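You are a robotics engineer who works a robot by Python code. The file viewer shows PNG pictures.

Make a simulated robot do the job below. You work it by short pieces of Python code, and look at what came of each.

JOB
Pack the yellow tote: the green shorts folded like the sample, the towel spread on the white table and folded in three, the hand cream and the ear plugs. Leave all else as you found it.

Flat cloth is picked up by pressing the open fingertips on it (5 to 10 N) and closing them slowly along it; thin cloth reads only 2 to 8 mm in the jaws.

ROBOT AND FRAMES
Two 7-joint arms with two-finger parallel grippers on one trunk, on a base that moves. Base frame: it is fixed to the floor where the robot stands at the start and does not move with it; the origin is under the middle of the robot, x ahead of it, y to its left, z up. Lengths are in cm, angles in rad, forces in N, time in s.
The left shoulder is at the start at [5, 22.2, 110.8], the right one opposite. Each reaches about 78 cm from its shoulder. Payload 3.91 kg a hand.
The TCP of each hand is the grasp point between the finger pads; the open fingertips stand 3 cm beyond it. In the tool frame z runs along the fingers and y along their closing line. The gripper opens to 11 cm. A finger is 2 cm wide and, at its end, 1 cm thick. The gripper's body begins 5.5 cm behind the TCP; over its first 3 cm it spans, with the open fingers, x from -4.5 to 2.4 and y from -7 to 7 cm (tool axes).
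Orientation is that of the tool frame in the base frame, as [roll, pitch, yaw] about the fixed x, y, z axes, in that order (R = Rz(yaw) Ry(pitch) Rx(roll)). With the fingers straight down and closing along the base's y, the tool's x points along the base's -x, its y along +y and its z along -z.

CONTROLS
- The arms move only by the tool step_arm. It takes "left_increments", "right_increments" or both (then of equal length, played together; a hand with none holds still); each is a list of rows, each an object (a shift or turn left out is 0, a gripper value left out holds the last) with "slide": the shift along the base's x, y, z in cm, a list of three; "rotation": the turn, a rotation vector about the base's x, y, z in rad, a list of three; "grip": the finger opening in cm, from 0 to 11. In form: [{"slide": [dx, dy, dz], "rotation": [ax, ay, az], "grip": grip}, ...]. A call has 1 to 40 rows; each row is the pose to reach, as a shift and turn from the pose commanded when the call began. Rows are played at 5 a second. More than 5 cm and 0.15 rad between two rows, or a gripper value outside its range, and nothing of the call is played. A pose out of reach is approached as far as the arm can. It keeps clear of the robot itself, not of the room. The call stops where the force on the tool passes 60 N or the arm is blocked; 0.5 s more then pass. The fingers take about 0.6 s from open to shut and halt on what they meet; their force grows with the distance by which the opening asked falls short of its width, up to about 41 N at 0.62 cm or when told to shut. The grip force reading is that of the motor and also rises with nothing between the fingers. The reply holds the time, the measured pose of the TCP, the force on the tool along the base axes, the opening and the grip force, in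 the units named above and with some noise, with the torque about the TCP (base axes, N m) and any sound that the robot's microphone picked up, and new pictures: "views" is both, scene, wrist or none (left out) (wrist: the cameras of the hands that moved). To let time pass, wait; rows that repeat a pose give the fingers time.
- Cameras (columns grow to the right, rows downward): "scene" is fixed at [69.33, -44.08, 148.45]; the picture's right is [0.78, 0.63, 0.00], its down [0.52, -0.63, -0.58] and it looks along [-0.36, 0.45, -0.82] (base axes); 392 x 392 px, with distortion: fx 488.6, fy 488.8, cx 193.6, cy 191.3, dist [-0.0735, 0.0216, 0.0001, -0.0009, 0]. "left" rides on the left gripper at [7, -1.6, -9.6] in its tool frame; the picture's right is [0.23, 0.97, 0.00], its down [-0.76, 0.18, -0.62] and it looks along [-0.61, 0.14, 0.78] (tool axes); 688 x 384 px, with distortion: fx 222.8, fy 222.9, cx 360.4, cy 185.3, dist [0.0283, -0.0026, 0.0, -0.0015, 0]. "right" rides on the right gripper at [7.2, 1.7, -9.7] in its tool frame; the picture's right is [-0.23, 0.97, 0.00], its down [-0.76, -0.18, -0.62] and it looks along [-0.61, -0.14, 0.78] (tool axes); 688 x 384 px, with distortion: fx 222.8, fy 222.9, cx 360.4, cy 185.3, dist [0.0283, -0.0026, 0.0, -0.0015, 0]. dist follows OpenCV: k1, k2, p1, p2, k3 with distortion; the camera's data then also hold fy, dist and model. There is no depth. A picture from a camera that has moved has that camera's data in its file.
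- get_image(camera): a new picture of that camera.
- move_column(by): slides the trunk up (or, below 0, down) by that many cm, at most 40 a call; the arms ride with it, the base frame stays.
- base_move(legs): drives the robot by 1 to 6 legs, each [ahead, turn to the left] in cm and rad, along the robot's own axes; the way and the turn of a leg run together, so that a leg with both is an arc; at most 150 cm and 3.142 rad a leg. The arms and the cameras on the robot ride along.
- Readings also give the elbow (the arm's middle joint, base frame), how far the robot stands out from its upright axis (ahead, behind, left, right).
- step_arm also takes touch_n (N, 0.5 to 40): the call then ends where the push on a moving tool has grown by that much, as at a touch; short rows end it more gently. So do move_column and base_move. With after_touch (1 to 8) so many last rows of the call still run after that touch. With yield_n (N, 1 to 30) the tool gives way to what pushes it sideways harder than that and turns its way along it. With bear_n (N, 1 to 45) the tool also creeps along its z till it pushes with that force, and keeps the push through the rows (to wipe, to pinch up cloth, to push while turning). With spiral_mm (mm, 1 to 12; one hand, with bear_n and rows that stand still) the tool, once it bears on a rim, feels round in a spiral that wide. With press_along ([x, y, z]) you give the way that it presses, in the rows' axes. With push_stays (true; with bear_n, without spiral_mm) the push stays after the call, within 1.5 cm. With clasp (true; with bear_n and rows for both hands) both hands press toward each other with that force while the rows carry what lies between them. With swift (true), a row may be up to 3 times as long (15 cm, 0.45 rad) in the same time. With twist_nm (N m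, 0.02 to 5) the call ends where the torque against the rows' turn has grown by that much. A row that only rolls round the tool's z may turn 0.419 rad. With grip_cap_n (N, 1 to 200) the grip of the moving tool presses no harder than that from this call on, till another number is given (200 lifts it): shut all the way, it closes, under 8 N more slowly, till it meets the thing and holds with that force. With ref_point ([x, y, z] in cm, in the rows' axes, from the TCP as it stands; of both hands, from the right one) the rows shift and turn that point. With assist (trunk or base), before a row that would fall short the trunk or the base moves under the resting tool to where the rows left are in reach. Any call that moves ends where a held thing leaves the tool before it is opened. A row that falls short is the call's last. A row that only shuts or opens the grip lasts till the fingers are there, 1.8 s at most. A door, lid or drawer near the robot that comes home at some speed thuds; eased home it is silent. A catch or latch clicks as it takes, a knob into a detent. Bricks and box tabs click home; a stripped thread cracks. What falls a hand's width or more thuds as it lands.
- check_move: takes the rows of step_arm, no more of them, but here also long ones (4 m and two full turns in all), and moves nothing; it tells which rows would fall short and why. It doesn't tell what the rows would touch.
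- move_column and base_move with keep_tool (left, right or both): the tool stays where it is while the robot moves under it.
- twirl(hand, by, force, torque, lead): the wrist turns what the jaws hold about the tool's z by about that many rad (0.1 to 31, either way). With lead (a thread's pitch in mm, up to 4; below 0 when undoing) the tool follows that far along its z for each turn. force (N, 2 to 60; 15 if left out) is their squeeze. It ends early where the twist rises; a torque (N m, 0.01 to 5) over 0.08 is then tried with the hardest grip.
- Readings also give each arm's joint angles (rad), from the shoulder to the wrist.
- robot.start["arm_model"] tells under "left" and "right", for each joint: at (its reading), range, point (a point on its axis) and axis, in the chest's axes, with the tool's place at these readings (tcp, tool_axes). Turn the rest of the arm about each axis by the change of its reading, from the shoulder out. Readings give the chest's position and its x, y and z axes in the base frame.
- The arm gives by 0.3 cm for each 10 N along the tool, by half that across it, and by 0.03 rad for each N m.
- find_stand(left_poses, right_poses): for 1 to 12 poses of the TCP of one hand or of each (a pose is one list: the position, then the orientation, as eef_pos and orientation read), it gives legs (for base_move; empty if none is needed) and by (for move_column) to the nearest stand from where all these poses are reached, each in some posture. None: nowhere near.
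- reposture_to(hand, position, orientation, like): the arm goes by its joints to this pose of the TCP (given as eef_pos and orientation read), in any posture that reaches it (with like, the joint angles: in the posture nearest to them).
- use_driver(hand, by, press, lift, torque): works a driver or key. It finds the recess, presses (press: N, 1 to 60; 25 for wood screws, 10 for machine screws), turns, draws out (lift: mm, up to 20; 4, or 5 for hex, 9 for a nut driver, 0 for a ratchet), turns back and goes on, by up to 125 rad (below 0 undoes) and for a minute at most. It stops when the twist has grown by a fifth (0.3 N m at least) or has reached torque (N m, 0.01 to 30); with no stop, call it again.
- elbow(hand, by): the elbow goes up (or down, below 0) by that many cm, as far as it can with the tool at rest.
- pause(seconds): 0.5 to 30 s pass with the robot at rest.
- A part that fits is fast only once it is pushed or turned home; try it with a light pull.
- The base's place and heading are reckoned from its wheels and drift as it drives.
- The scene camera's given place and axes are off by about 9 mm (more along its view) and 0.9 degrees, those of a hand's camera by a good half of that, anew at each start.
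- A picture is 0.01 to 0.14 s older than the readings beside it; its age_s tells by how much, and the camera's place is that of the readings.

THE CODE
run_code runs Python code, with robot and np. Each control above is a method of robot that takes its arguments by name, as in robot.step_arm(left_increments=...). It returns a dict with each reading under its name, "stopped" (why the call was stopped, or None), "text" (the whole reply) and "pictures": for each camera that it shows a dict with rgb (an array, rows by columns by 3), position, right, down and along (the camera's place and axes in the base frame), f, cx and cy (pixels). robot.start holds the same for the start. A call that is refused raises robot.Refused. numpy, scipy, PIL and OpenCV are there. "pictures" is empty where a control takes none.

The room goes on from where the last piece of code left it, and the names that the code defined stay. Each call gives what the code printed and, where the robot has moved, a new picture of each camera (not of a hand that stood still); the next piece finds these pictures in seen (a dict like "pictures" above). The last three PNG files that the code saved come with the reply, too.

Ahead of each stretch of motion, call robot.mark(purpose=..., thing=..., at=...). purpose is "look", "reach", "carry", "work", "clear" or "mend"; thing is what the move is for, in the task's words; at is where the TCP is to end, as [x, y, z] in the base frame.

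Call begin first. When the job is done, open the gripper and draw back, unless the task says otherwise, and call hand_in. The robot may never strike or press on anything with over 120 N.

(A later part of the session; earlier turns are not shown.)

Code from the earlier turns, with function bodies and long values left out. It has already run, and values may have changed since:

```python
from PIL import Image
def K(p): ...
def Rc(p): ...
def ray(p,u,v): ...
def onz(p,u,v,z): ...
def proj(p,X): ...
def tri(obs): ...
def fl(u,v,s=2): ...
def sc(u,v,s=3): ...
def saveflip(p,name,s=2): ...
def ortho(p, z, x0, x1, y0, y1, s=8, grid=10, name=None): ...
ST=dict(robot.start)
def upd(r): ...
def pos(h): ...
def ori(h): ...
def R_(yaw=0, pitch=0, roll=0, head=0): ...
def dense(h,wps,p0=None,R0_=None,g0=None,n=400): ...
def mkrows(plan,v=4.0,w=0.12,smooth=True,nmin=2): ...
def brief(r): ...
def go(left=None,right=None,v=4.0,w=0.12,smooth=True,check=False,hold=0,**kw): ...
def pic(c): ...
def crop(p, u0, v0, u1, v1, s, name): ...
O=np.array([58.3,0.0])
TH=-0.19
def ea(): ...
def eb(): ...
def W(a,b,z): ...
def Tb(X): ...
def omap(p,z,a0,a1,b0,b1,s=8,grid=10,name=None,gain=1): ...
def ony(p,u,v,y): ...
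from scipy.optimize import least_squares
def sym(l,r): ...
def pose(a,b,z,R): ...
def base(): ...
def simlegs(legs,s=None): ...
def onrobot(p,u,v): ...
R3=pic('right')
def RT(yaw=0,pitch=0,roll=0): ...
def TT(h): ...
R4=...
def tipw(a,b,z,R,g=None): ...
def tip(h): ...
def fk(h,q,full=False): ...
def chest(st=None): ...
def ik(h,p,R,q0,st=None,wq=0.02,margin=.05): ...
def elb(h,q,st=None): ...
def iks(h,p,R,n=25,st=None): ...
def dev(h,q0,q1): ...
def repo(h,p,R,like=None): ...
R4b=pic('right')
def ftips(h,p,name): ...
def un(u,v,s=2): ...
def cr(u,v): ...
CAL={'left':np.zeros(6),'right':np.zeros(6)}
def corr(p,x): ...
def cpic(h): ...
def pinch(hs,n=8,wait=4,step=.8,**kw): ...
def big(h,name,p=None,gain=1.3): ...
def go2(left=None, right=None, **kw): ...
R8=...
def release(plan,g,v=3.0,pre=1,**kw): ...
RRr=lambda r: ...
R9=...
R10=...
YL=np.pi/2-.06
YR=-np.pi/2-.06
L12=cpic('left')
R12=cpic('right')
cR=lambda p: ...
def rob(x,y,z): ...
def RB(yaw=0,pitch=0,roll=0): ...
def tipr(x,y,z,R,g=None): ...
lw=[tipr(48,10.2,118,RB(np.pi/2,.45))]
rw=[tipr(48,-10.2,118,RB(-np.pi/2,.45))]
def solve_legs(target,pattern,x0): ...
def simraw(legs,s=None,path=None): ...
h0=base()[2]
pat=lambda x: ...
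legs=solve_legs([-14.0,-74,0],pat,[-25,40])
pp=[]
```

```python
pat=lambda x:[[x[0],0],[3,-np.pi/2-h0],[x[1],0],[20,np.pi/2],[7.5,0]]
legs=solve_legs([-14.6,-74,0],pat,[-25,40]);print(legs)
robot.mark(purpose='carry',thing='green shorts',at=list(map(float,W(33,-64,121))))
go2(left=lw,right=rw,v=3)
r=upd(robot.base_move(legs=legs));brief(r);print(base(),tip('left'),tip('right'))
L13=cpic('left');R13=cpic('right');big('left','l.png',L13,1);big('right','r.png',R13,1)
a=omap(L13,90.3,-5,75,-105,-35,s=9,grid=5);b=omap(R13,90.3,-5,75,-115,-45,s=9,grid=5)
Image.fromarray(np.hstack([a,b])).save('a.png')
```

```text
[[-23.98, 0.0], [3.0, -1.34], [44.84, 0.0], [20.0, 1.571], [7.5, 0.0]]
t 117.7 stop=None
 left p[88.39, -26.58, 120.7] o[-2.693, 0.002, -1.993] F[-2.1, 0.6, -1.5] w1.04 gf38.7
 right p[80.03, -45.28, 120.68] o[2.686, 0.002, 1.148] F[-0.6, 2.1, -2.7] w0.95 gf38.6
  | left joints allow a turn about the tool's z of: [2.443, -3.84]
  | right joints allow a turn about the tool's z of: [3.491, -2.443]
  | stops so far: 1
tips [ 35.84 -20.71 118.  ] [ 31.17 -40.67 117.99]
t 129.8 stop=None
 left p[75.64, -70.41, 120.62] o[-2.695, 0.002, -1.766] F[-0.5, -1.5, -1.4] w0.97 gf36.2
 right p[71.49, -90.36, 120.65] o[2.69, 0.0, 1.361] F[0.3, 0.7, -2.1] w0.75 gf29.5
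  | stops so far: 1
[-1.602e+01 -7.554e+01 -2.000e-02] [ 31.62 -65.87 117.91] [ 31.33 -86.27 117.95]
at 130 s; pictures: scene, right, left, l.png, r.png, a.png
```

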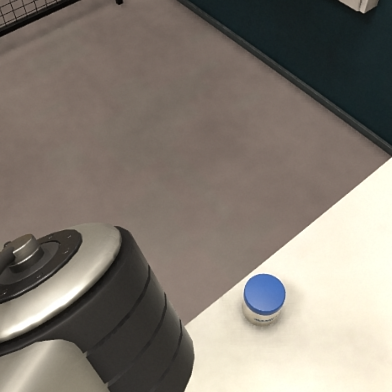

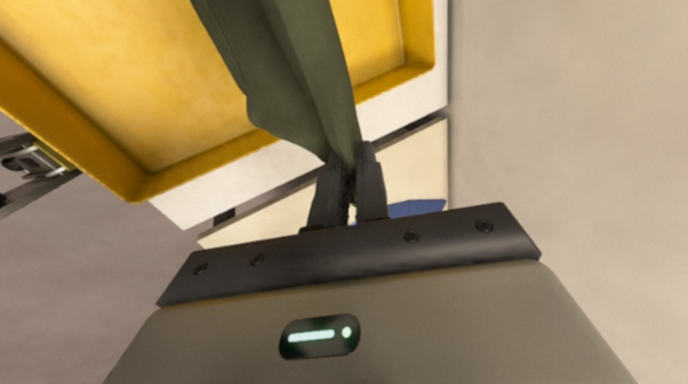

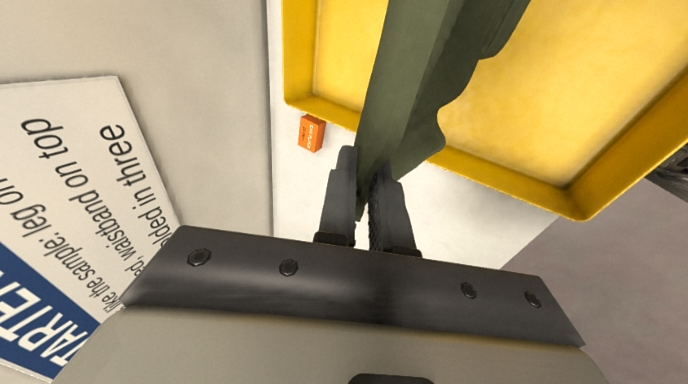

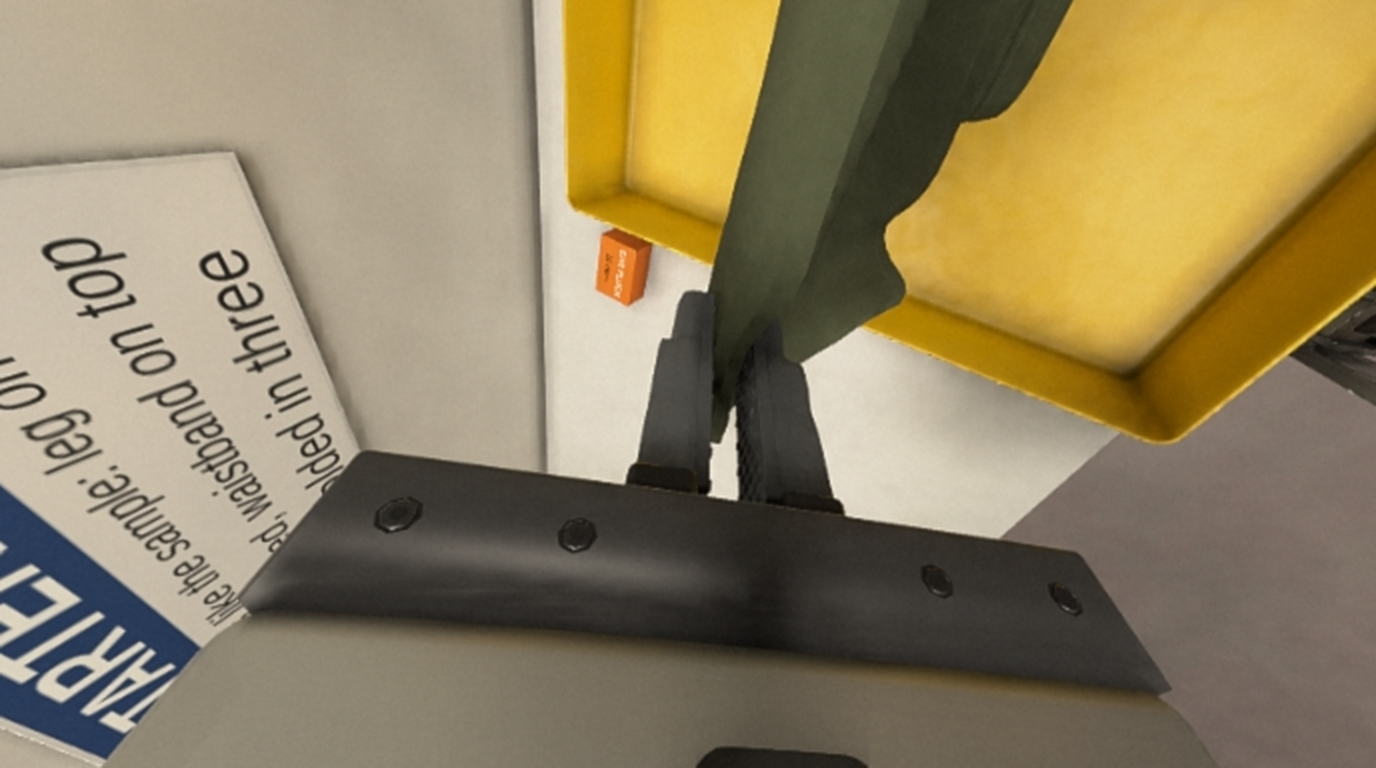

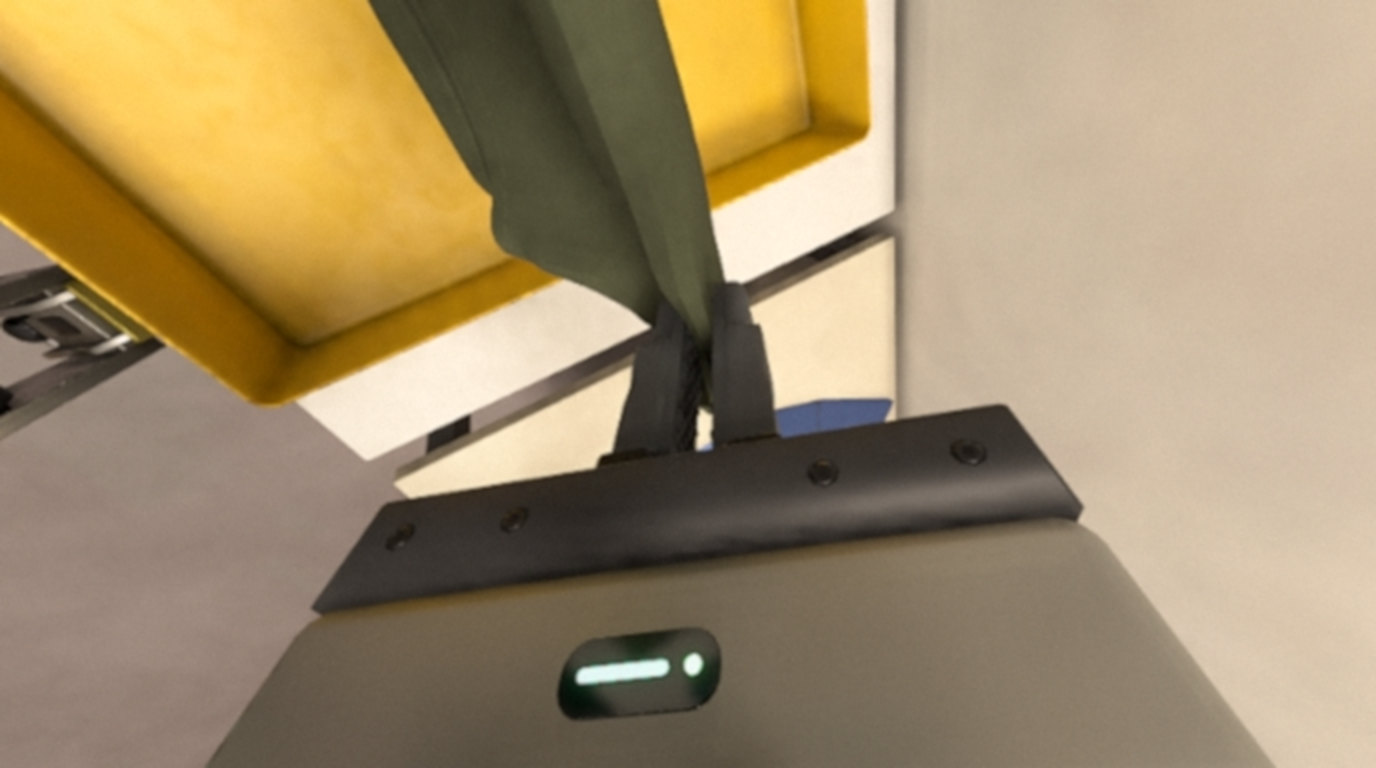

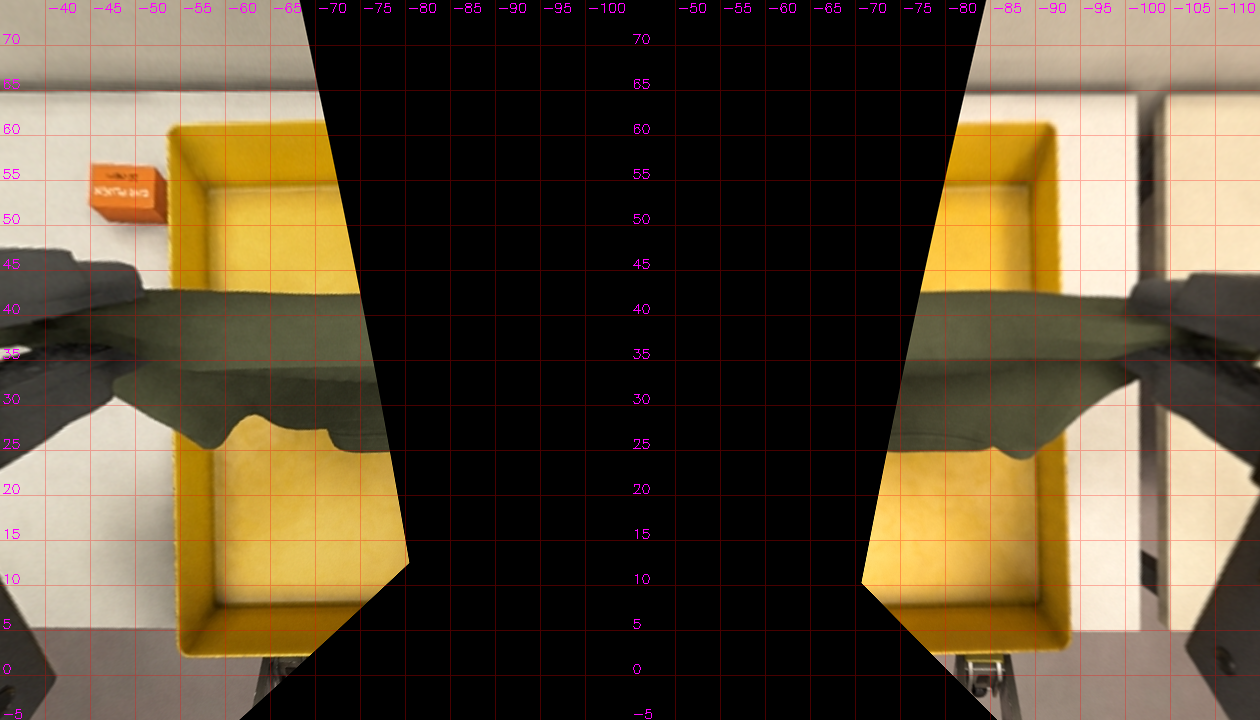

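```python
HT=0.024
def RTo(yaw,pitch,roll=0): return R_(yaw,pitch,roll,TH+HT)
def both(a,z,p,bc=-74.7,half=10.2):
    b=bc+HT*(a-45)
    return tipw(a-HT*half,b+half,z,RTo(np.pi/2,p)),tipw(a+HT*half,b-half,z,RTo(-np.pi/2,p))
def pair(lst,**kw):
    ws=[both(*x,**kw) for x in lst];return [w[0] for w in ws],[w[1] for w in ws]
lw,rw=pair([(42,115.5,.6),(53,109,.78),(57.5,105,.82)])
lw2,rw2=pair([(54,102.3,.8),(33.5,84.5,.76),(31.5,82.8,.75)])
c=go2(left=lw+lw2,right=rw+rw2,check=True,v=2.5)
if 'every row' in c['text']:
    robot.mark(purpose='carry',thing='green shorts',at=list(map(float,lw2[-1][0])))
    go2(left=lw,right=rw,v=2.5)
    L13=cpic('left');R13=cpic('right');big('left','l.png',L13,1.2);big('right','r.png',R13,1.2)
```

```text
27 rows; every row is in reach
t 135.2 stop=None
 left p[100.23, -73.49, 107.04] o[-2.323, 0.003, -1.737] F[-2.8, -2.6, 0.5] w0.97 gf36.7
 right p[96.84, -93.56, 107.04] o[2.321, 0.002, 1.409] F[-2.0, 0.5, -1.4] w0.74 gf29.7
  | left joints allow a turn about the tool's z of: [2.269, -3.84]
  | right joints allow a turn about the tool's z of: [4.014, -2.094]
  | stops so far: 1
tips [ 57.24 -64.19 104.99] [ 57.71 -84.54 104.99]
at 135 s; pictures: scene, right, left, l.png, r.png
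```

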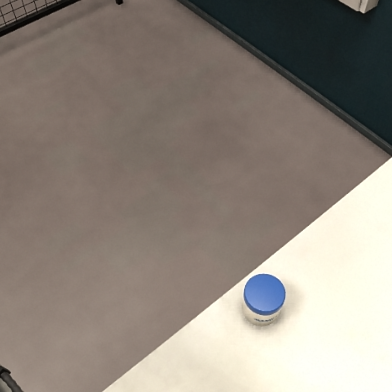

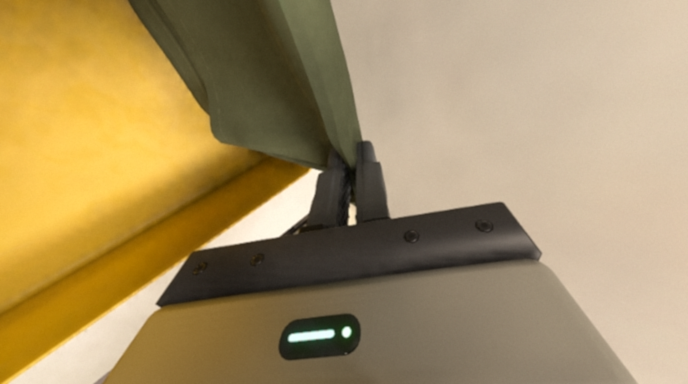

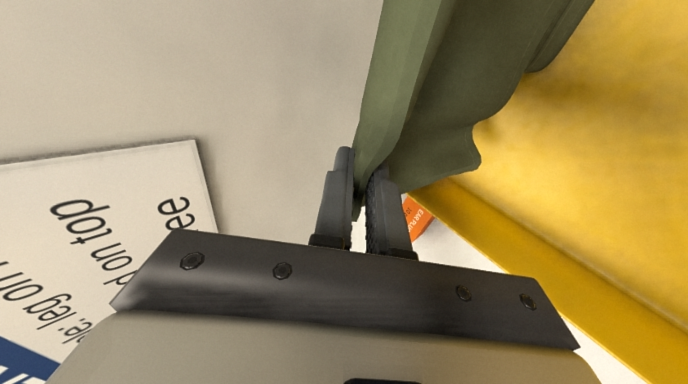

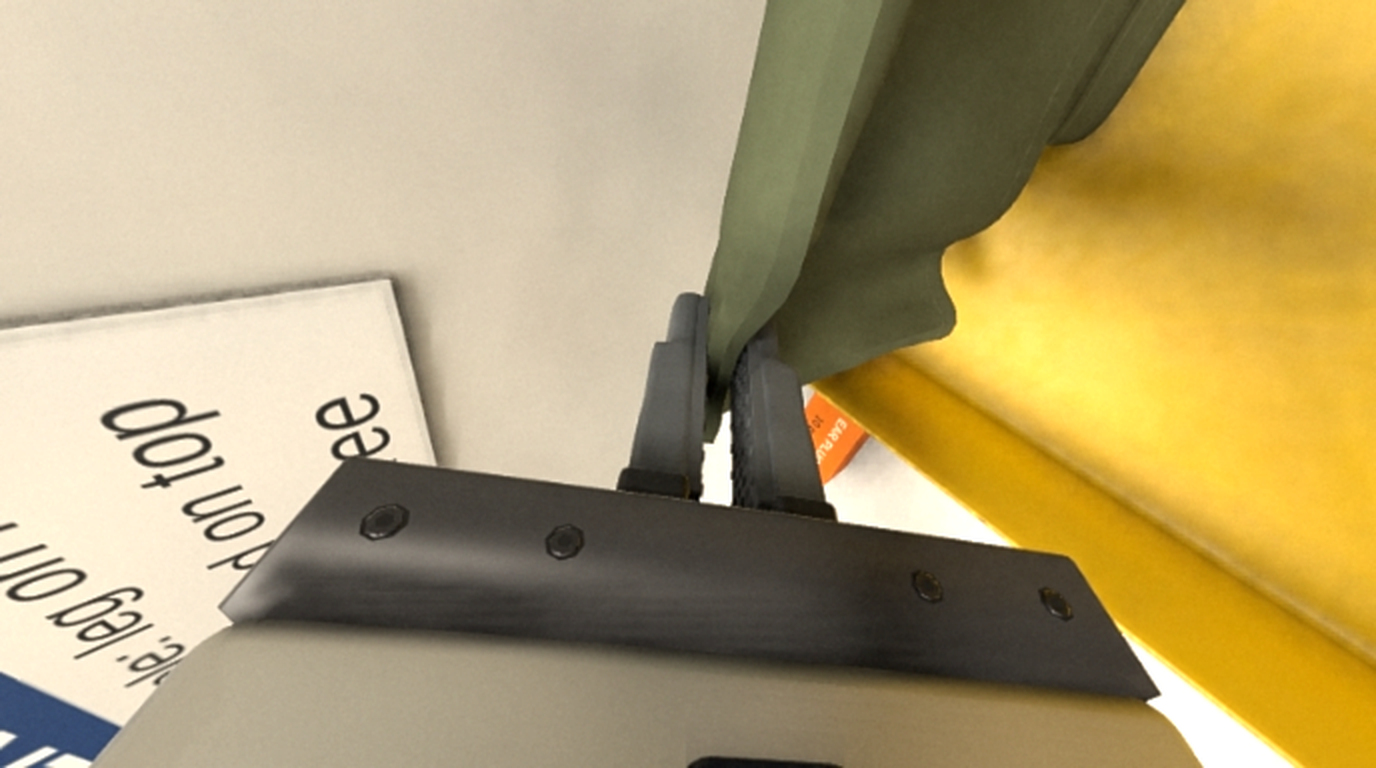

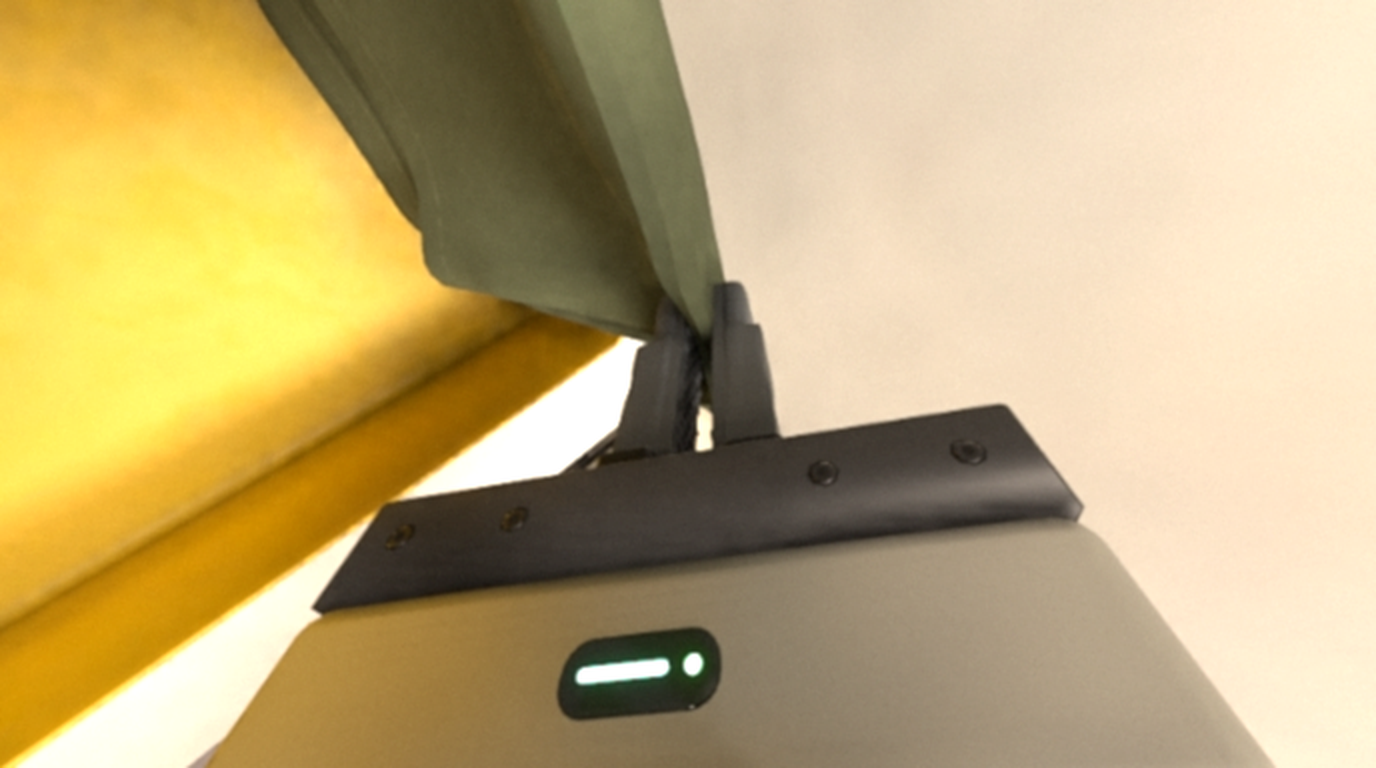

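```python
lw2,rw2=pair([(55,102.5,.8),(33.5,84.3,.76),(31.5,82.9,.75)])
go2(left=lw2,right=rw2,v=2.3,smooth=False)
L13=cpic('left');R13=cpic('right')
a=omap(L13,81.2,15,65,-80,-48,s=16,grid=5,gain=1.2);b=omap(R13,81.2,15,65,-98,-66,s=16,grid=5,gain=1.2)
Image.fromarray(np.hstack([a,b])).save('a.png')
```

```text
t 141.0 stop=None
 left p[74.73, -69.22, 85.17] o[-2.386, -0.005, -1.738] F[-1.9, -2.0, 0.5] w0.96 gf36.0
 right p[71.39, -89.36, 85.16] o[2.381, -0.002, 1.398] F[1.6, 0.8, 0.9] w0.74 gf29.7
  | left joints allow a turn about the tool's z of: [3.84, -3.316]
  | right joints allow a turn about the tool's z of: [3.316, -3.84]
  | stops so far: 1
tips [ 31.26 -64.84  82.99] [ 31.8  -85.24  82.99]
at 141 s; pictures: scene, right, left, a.png
```

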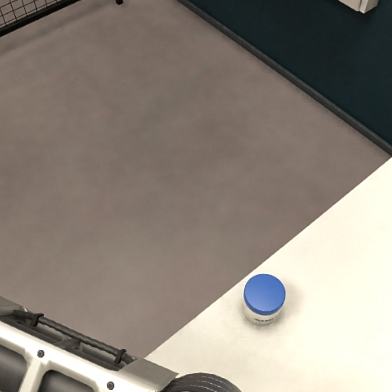

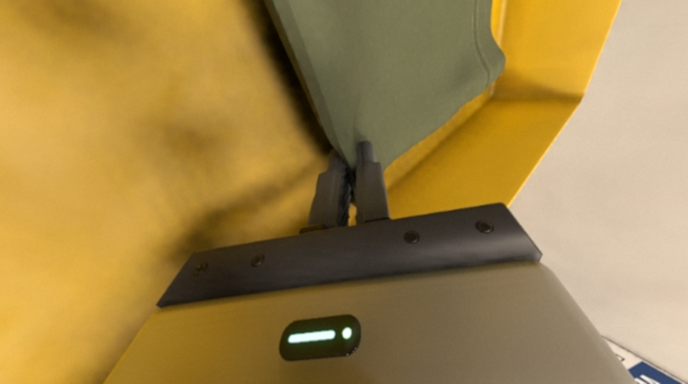

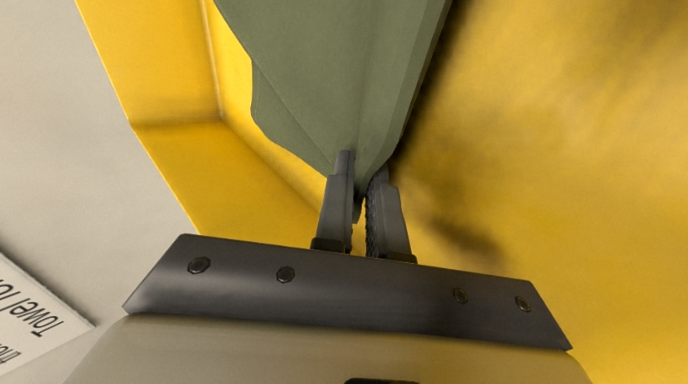

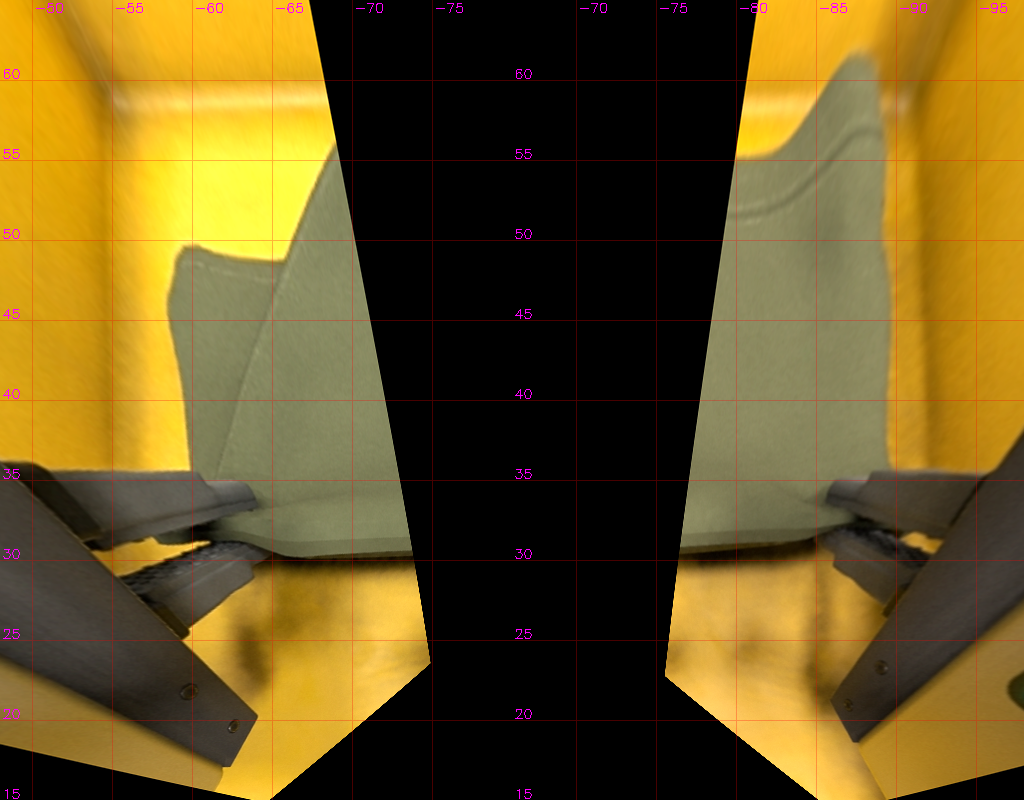

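```python
l1,r1=pair([(28.5,83.8,.75),(26,92,.65)])
lw=[(l1[0][0],l1[0][1],3.2),(l1[1][0],l1[1][1],4),tipw(33,-60,116,RT(.3,.15),6)]
rw=[(r1[0][0],r1[0][1],3.2),(r1[1][0],r1[1][1],4),tipw(30,-92,114,RT(-.6,.15),6)]
c=go(left=lw,right=rw,check=True)
if 'every row' in c['text']:
    robot.mark(purpose='clear',thing='green shorts',at=list(map(float,lw[-1][0])))
    release({'left':lw,'right':rw},3.2,v=3.5,pre=2)
    L14=cpic('left');R14=cpic('right');big('left','l.png',L14,1.1)
    a=omap(L14,81.2,15,65,-98,-48,s=13,grid=5,gain=1.2);b=omap(R14,81.2,15,65,-98,-48,s=13,grid=5,gain=1.2)
    Image.fromarray(np.hstack([a,b])).save('a.png')
```

```text
16 rows; every row is in reach
t 145.6 stop=None
 left p[78.9, -65.07, 118.9] o[-3.102, 0.148, -3.03] F[-1.0, 1.5, -0.7] w5.95 gf0.0
 right p[69.89, -96.0, 116.91] o[3.063, 0.121, 2.347] F[-1.0, 2.2, -1.2] w6.04 gf0.1
  | left joints allow a turn about the tool's z of: [1.047, -5.236]
  | right joints allow a turn about the tool's z of: [4.887, -1.396]
  | stops so far: 1
at 146 s; pictures: scene, right, left, l.png, a.png
```

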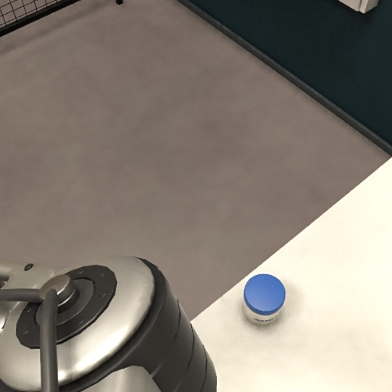

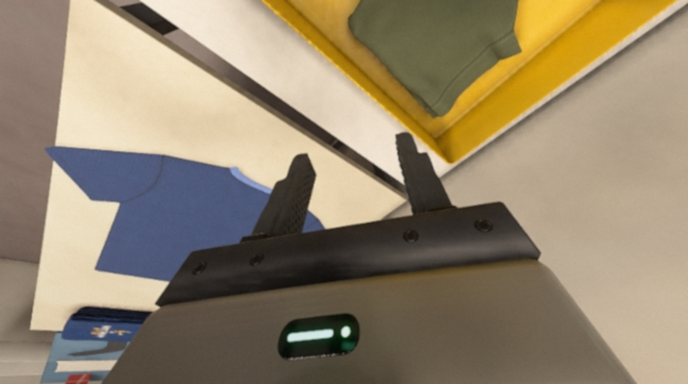

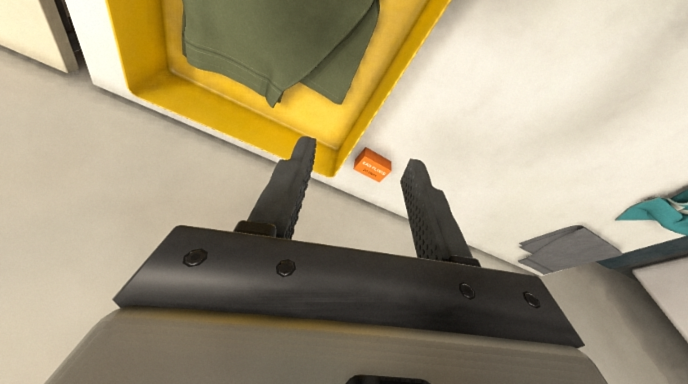

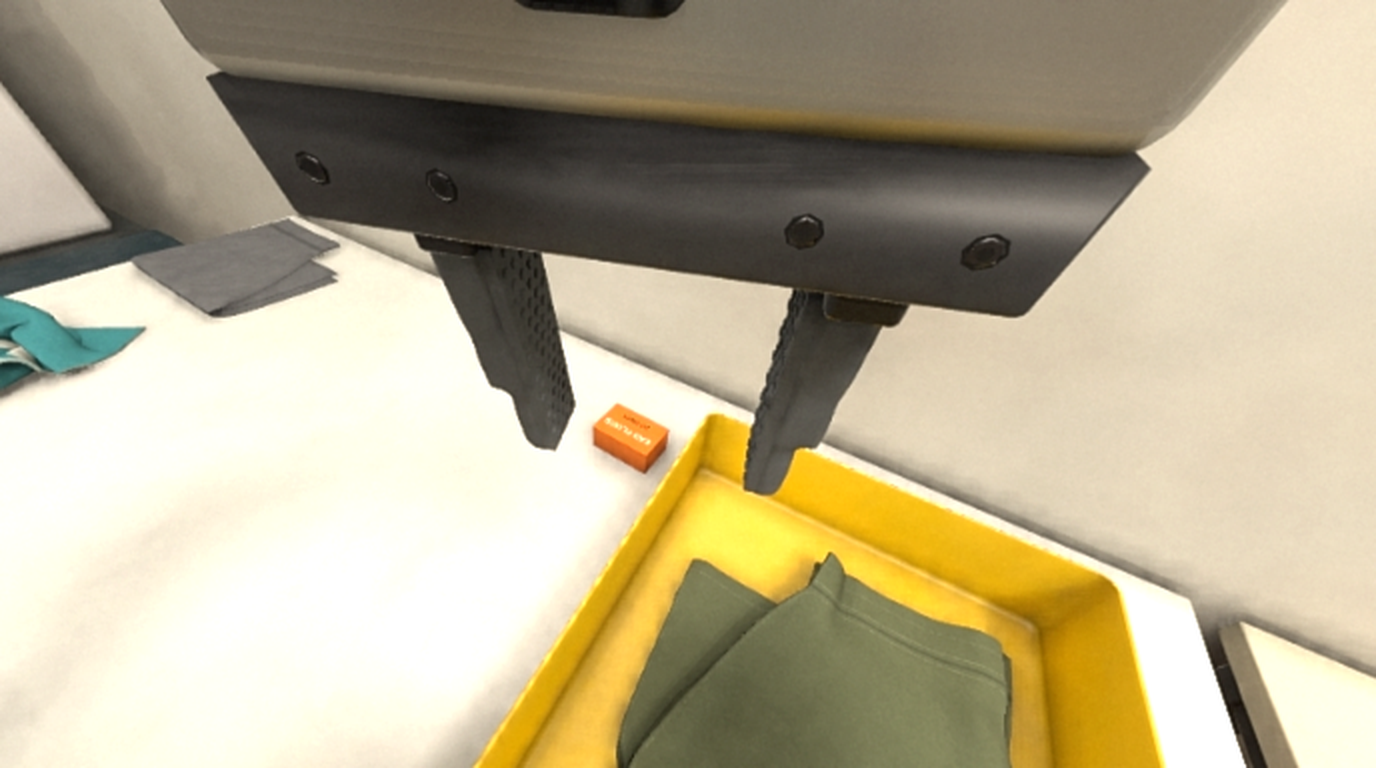

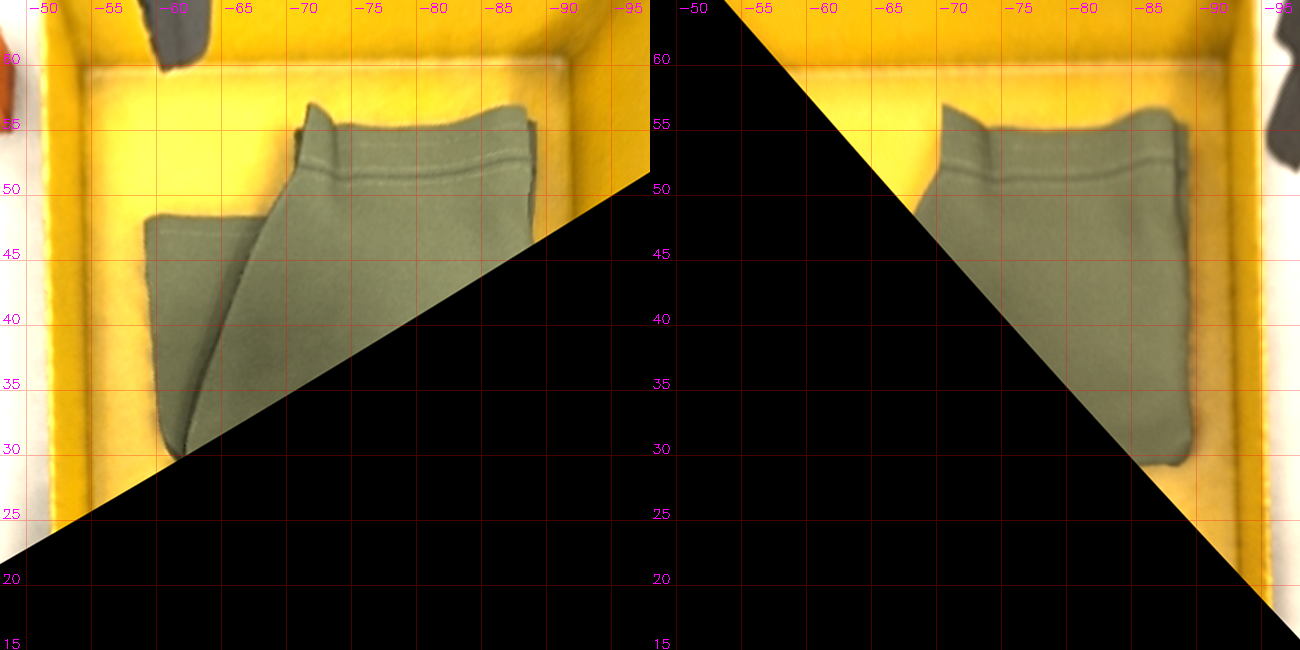

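```python
ims=[pic('left')['rgb'].astype(float) for _ in range(4)]
im=np.clip(np.mean(ims,0)*1.5,0,255).astype(np.uint8)[::-1,::-1][255:384,290:440]
Image.fromarray(im).resize((1200,1032),Image.LANCZOS).save('a.png')
im=np.clip(L13['rgb']*1.4,0,255).astype(np.uint8)[0:200,200:420]
Image.fromarray(im).resize((1100,1000),Image.LANCZOS).save('b.png')
```

```text
at 146 s; pictures: a.png, b.png
```

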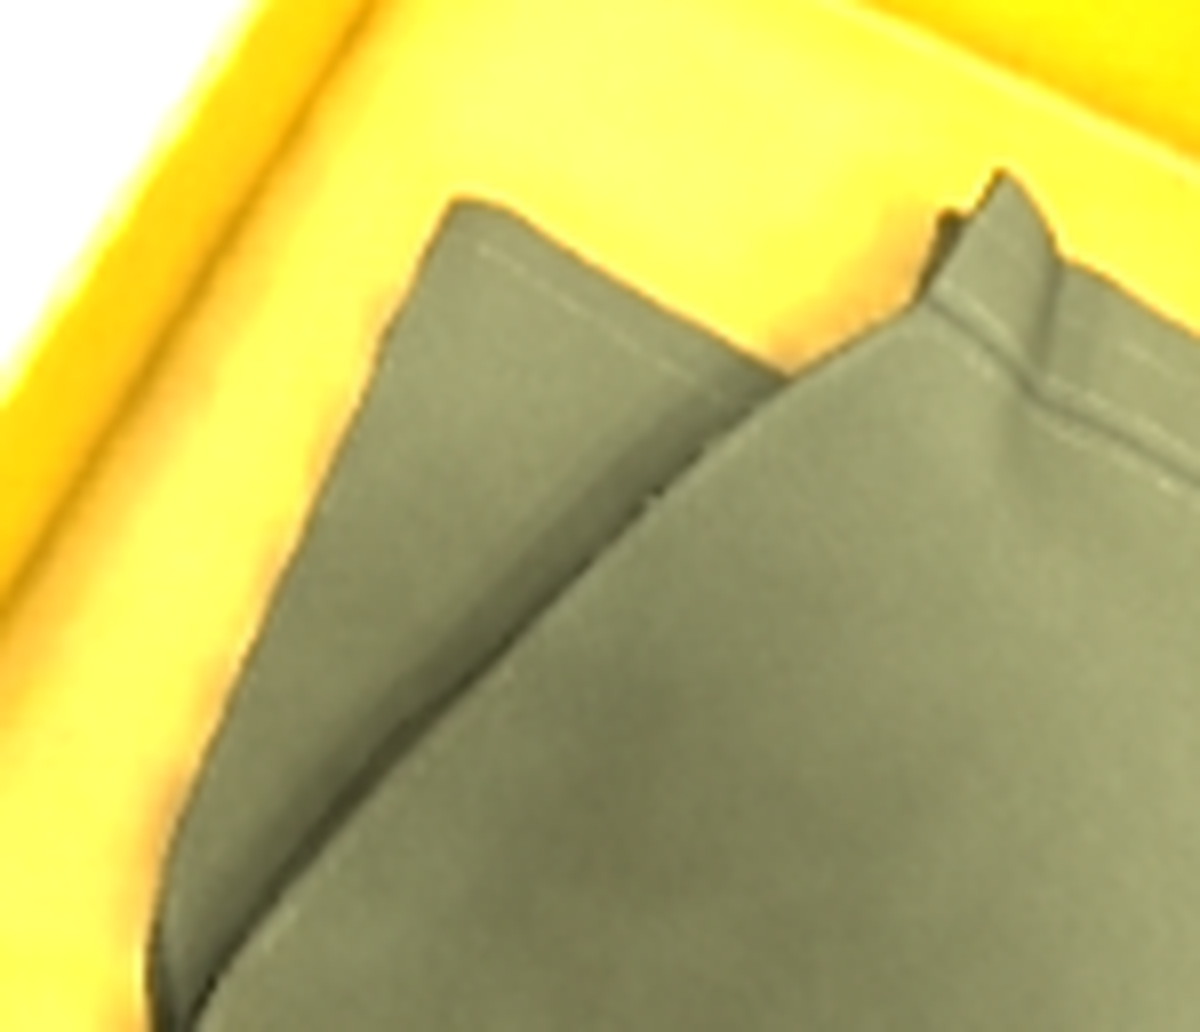

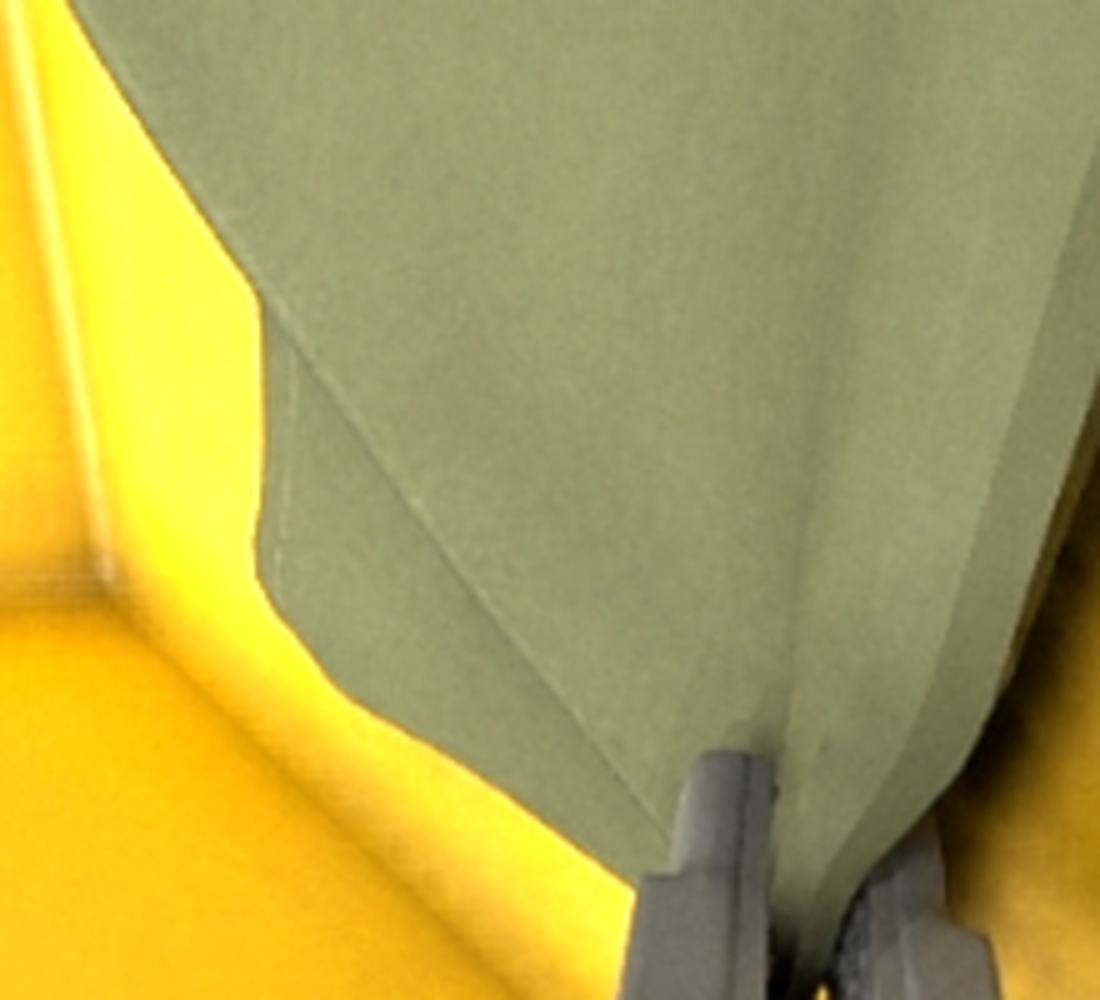

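```python
h0=base()[2]
pat=lambda x:[[x[0],0],[3,np.pi/2-h0],[x[1],0],[20,-np.pi/2]]
legs=solve_legs([-24,9,0],pat,[-25,60]);print(legs)
robot.mark(purpose='reach',thing='towel',at=list(map(float,W(25,25,119))))
r=upd(robot.base_move(legs=legs));brief(r);print(base(),tip('left'),tip('right'))
L15=cpic('left');R15=cpic('right');big('left','l.png',L15,1);big('right','r.png',R15,1)
a=omap(L15,79.9,-5,85,-40,65,s=9,grid=5,name='a.png')
```

```text
[[-22.68, 0.0], [3.0, 1.591], [69.46, 0.0], [20.0, -1.571]]
t 158.5 stop=None
 left p[84.04, 25.12, 118.96] o[-3.101, 0.15, -2.991] F[-1.8, -0.1, 0.1] w5.95 gf0.1
 right p[76.22, -6.11, 116.96] o[3.065, 0.119, 2.384] F[-0.7, 1.9, -1.4] w6.04 gf0.1
  | stops so far: 1
  | cut short: leg 4
[-2.758e+01  1.209e+01  2.400e-02] [ 21.    29.56 116.  ] [ 19.17  -2.61 113.99]
at 159 s; pictures: scene, right, left, l.png, r.png, a.png
```

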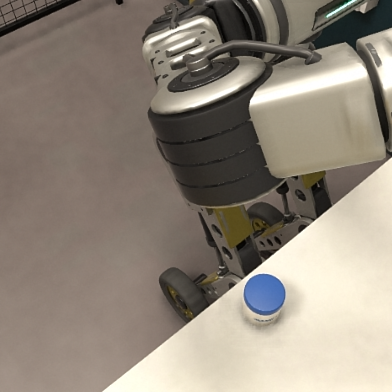

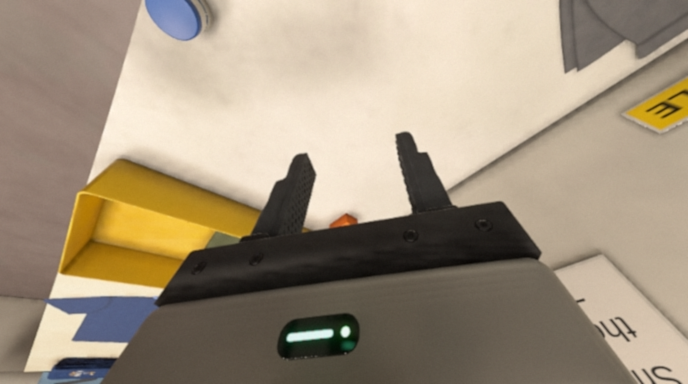

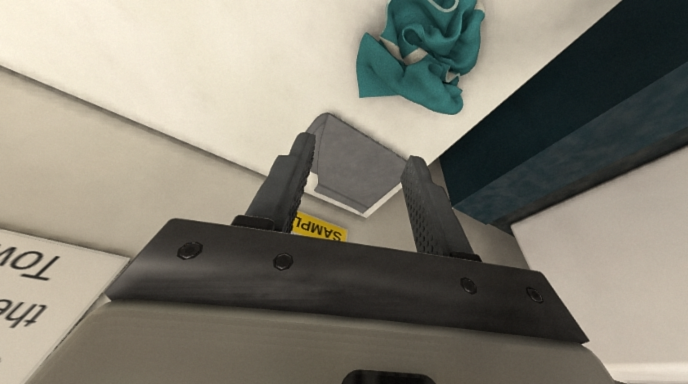

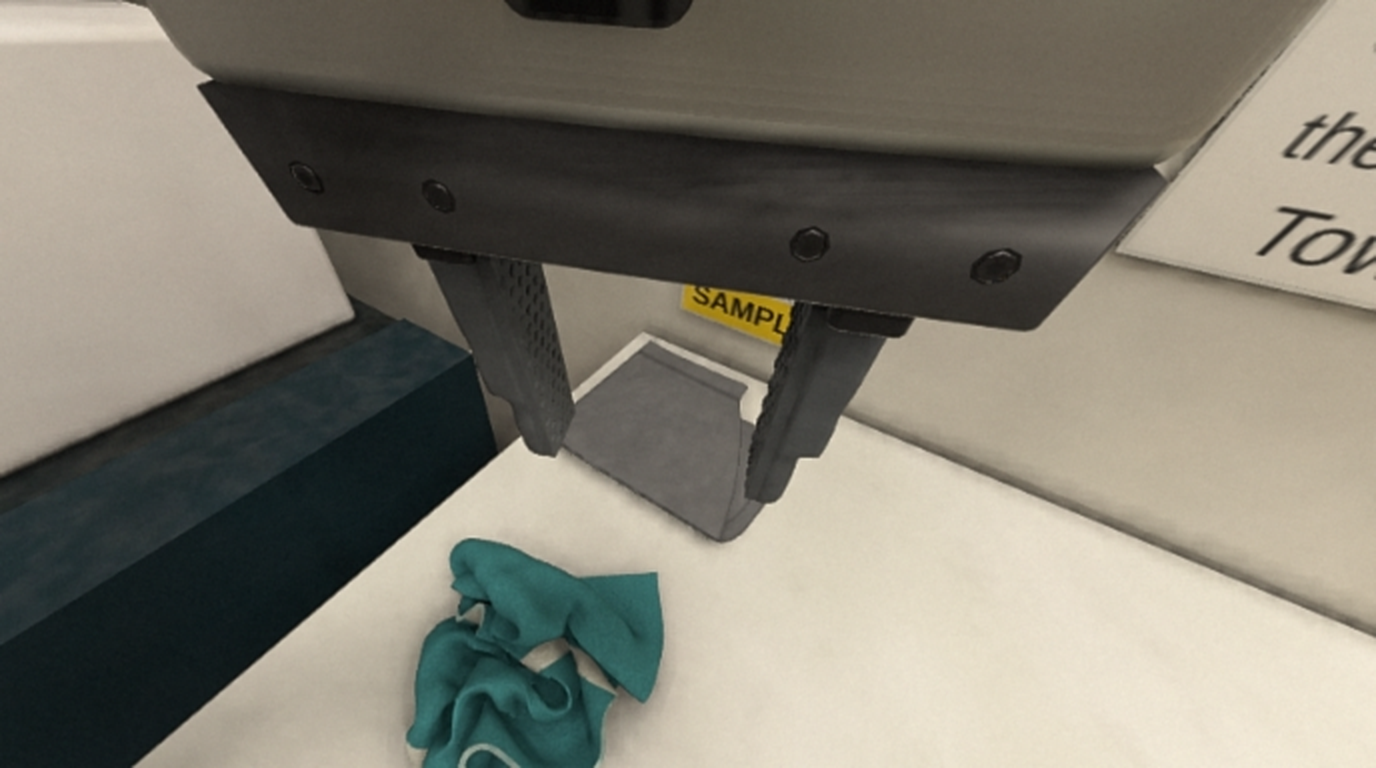

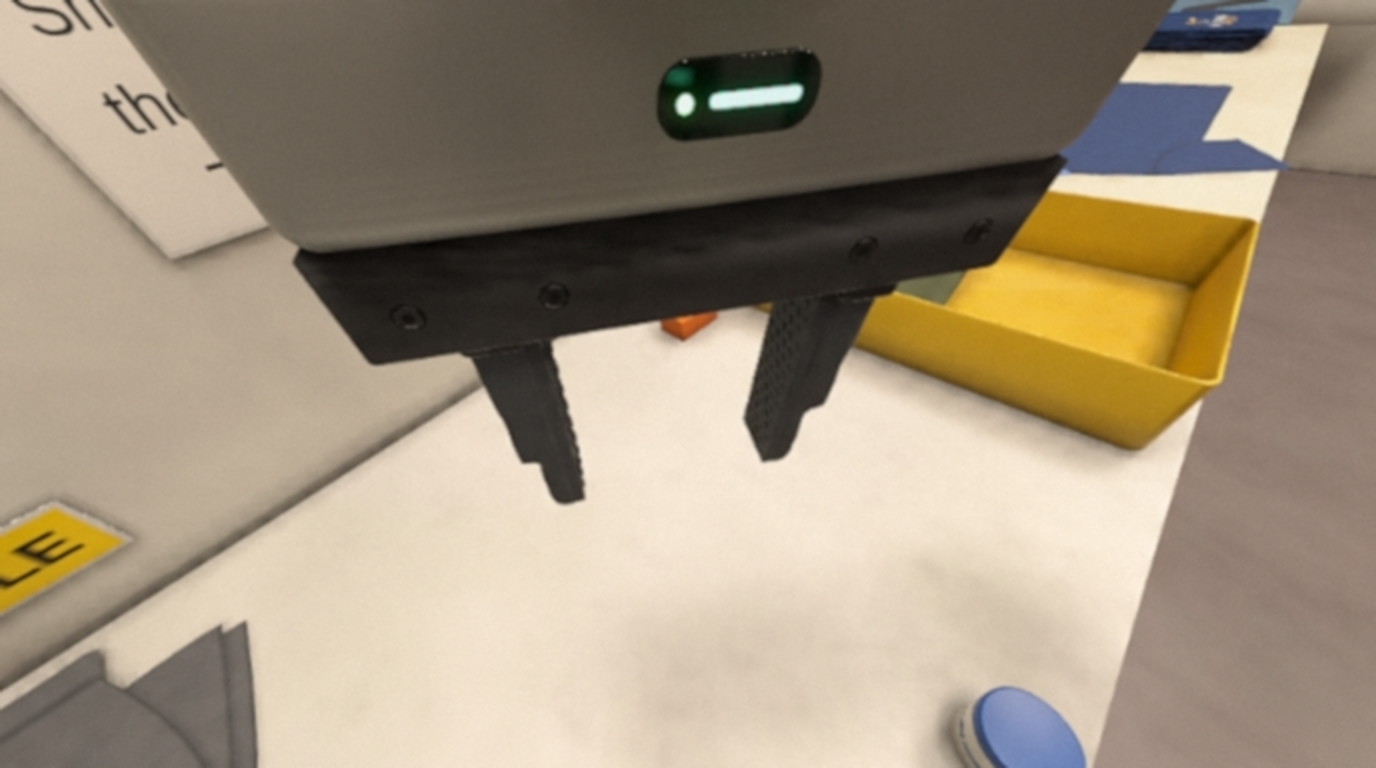

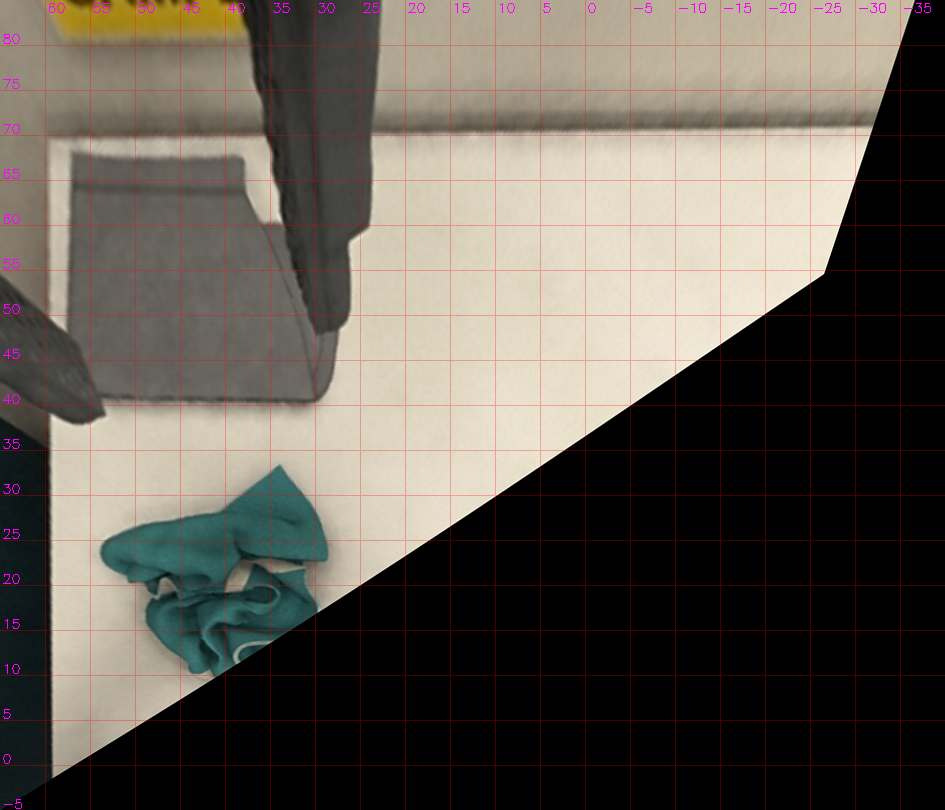

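```python
def rereg(da,db,dth,piv):
    # the point that truly is piv (table axes) now shows at piv+(da,db)
    global O,TH
    X=W(piv[0]+da,piv[1]+db,0)[:2];TH=TH+dth;O=X-piv[0]*ea()-piv[1]*eb()
print('edge R15',Tb(onz(R15,*fl(1092,765),79.9)),Tb(onz(R15,*fl(1200,410),79.9)),'jar',Tb(onz(R15,*fl(1030,745),86)),'tote',Tb(onz(R15,*fl(1136,448),79.9)))
print('back L15',Tb(onz(L15,*fl(647,333),79.9)),Tb(onz(L15,*fl(1370,633),79.9)))
rereg(-6.0,2.3,0.008,(46.6,27.4))
print(base())
def avg(h,n=4):
    ps=[cpic(h) for _ in range(n)];p=dict(ps[0]);p['rgb']=np.mean([q['rgb'] for q in ps],0).astype(np.uint8);return p
L15=avg('left')
im=np.clip(L15['rgb']*1.6,0,255).astype(np.uint8)[::-1,::-1][255:384,190:345]
Image.fromarray(im).resize((1240,1032),Image.LANCZOS).save('a.png')
im=np.clip(R9['rgb']*1.3,0,255).astype(np.uint8)[20:180,20:190]
Image.fromarray(im).resize((1020,960),Image.LANCZOS).save('b.png')
im=np.clip(R8['rgb']*1.3,0,255).astype(np.uint8)[0:135,0:180]
Image.fromarray(im).resize((1260,945),Image.LANCZOS).save('c.png')
```

```text
edge R15 [ -4.39 -19.37  79.9 ] [ -4.13 -65.    79.9 ] jar [  0.63 -14.88  86.  ] tote [ -0.51 -54.49  79.9 ]
back L15 [69.58 58.6  79.9 ] [ 71.23 -31.74  79.9 ]
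[-2.172e+01  1.033e+01  1.600e-02]
at 159 s; pictures: a.png, b.png, c.png
```

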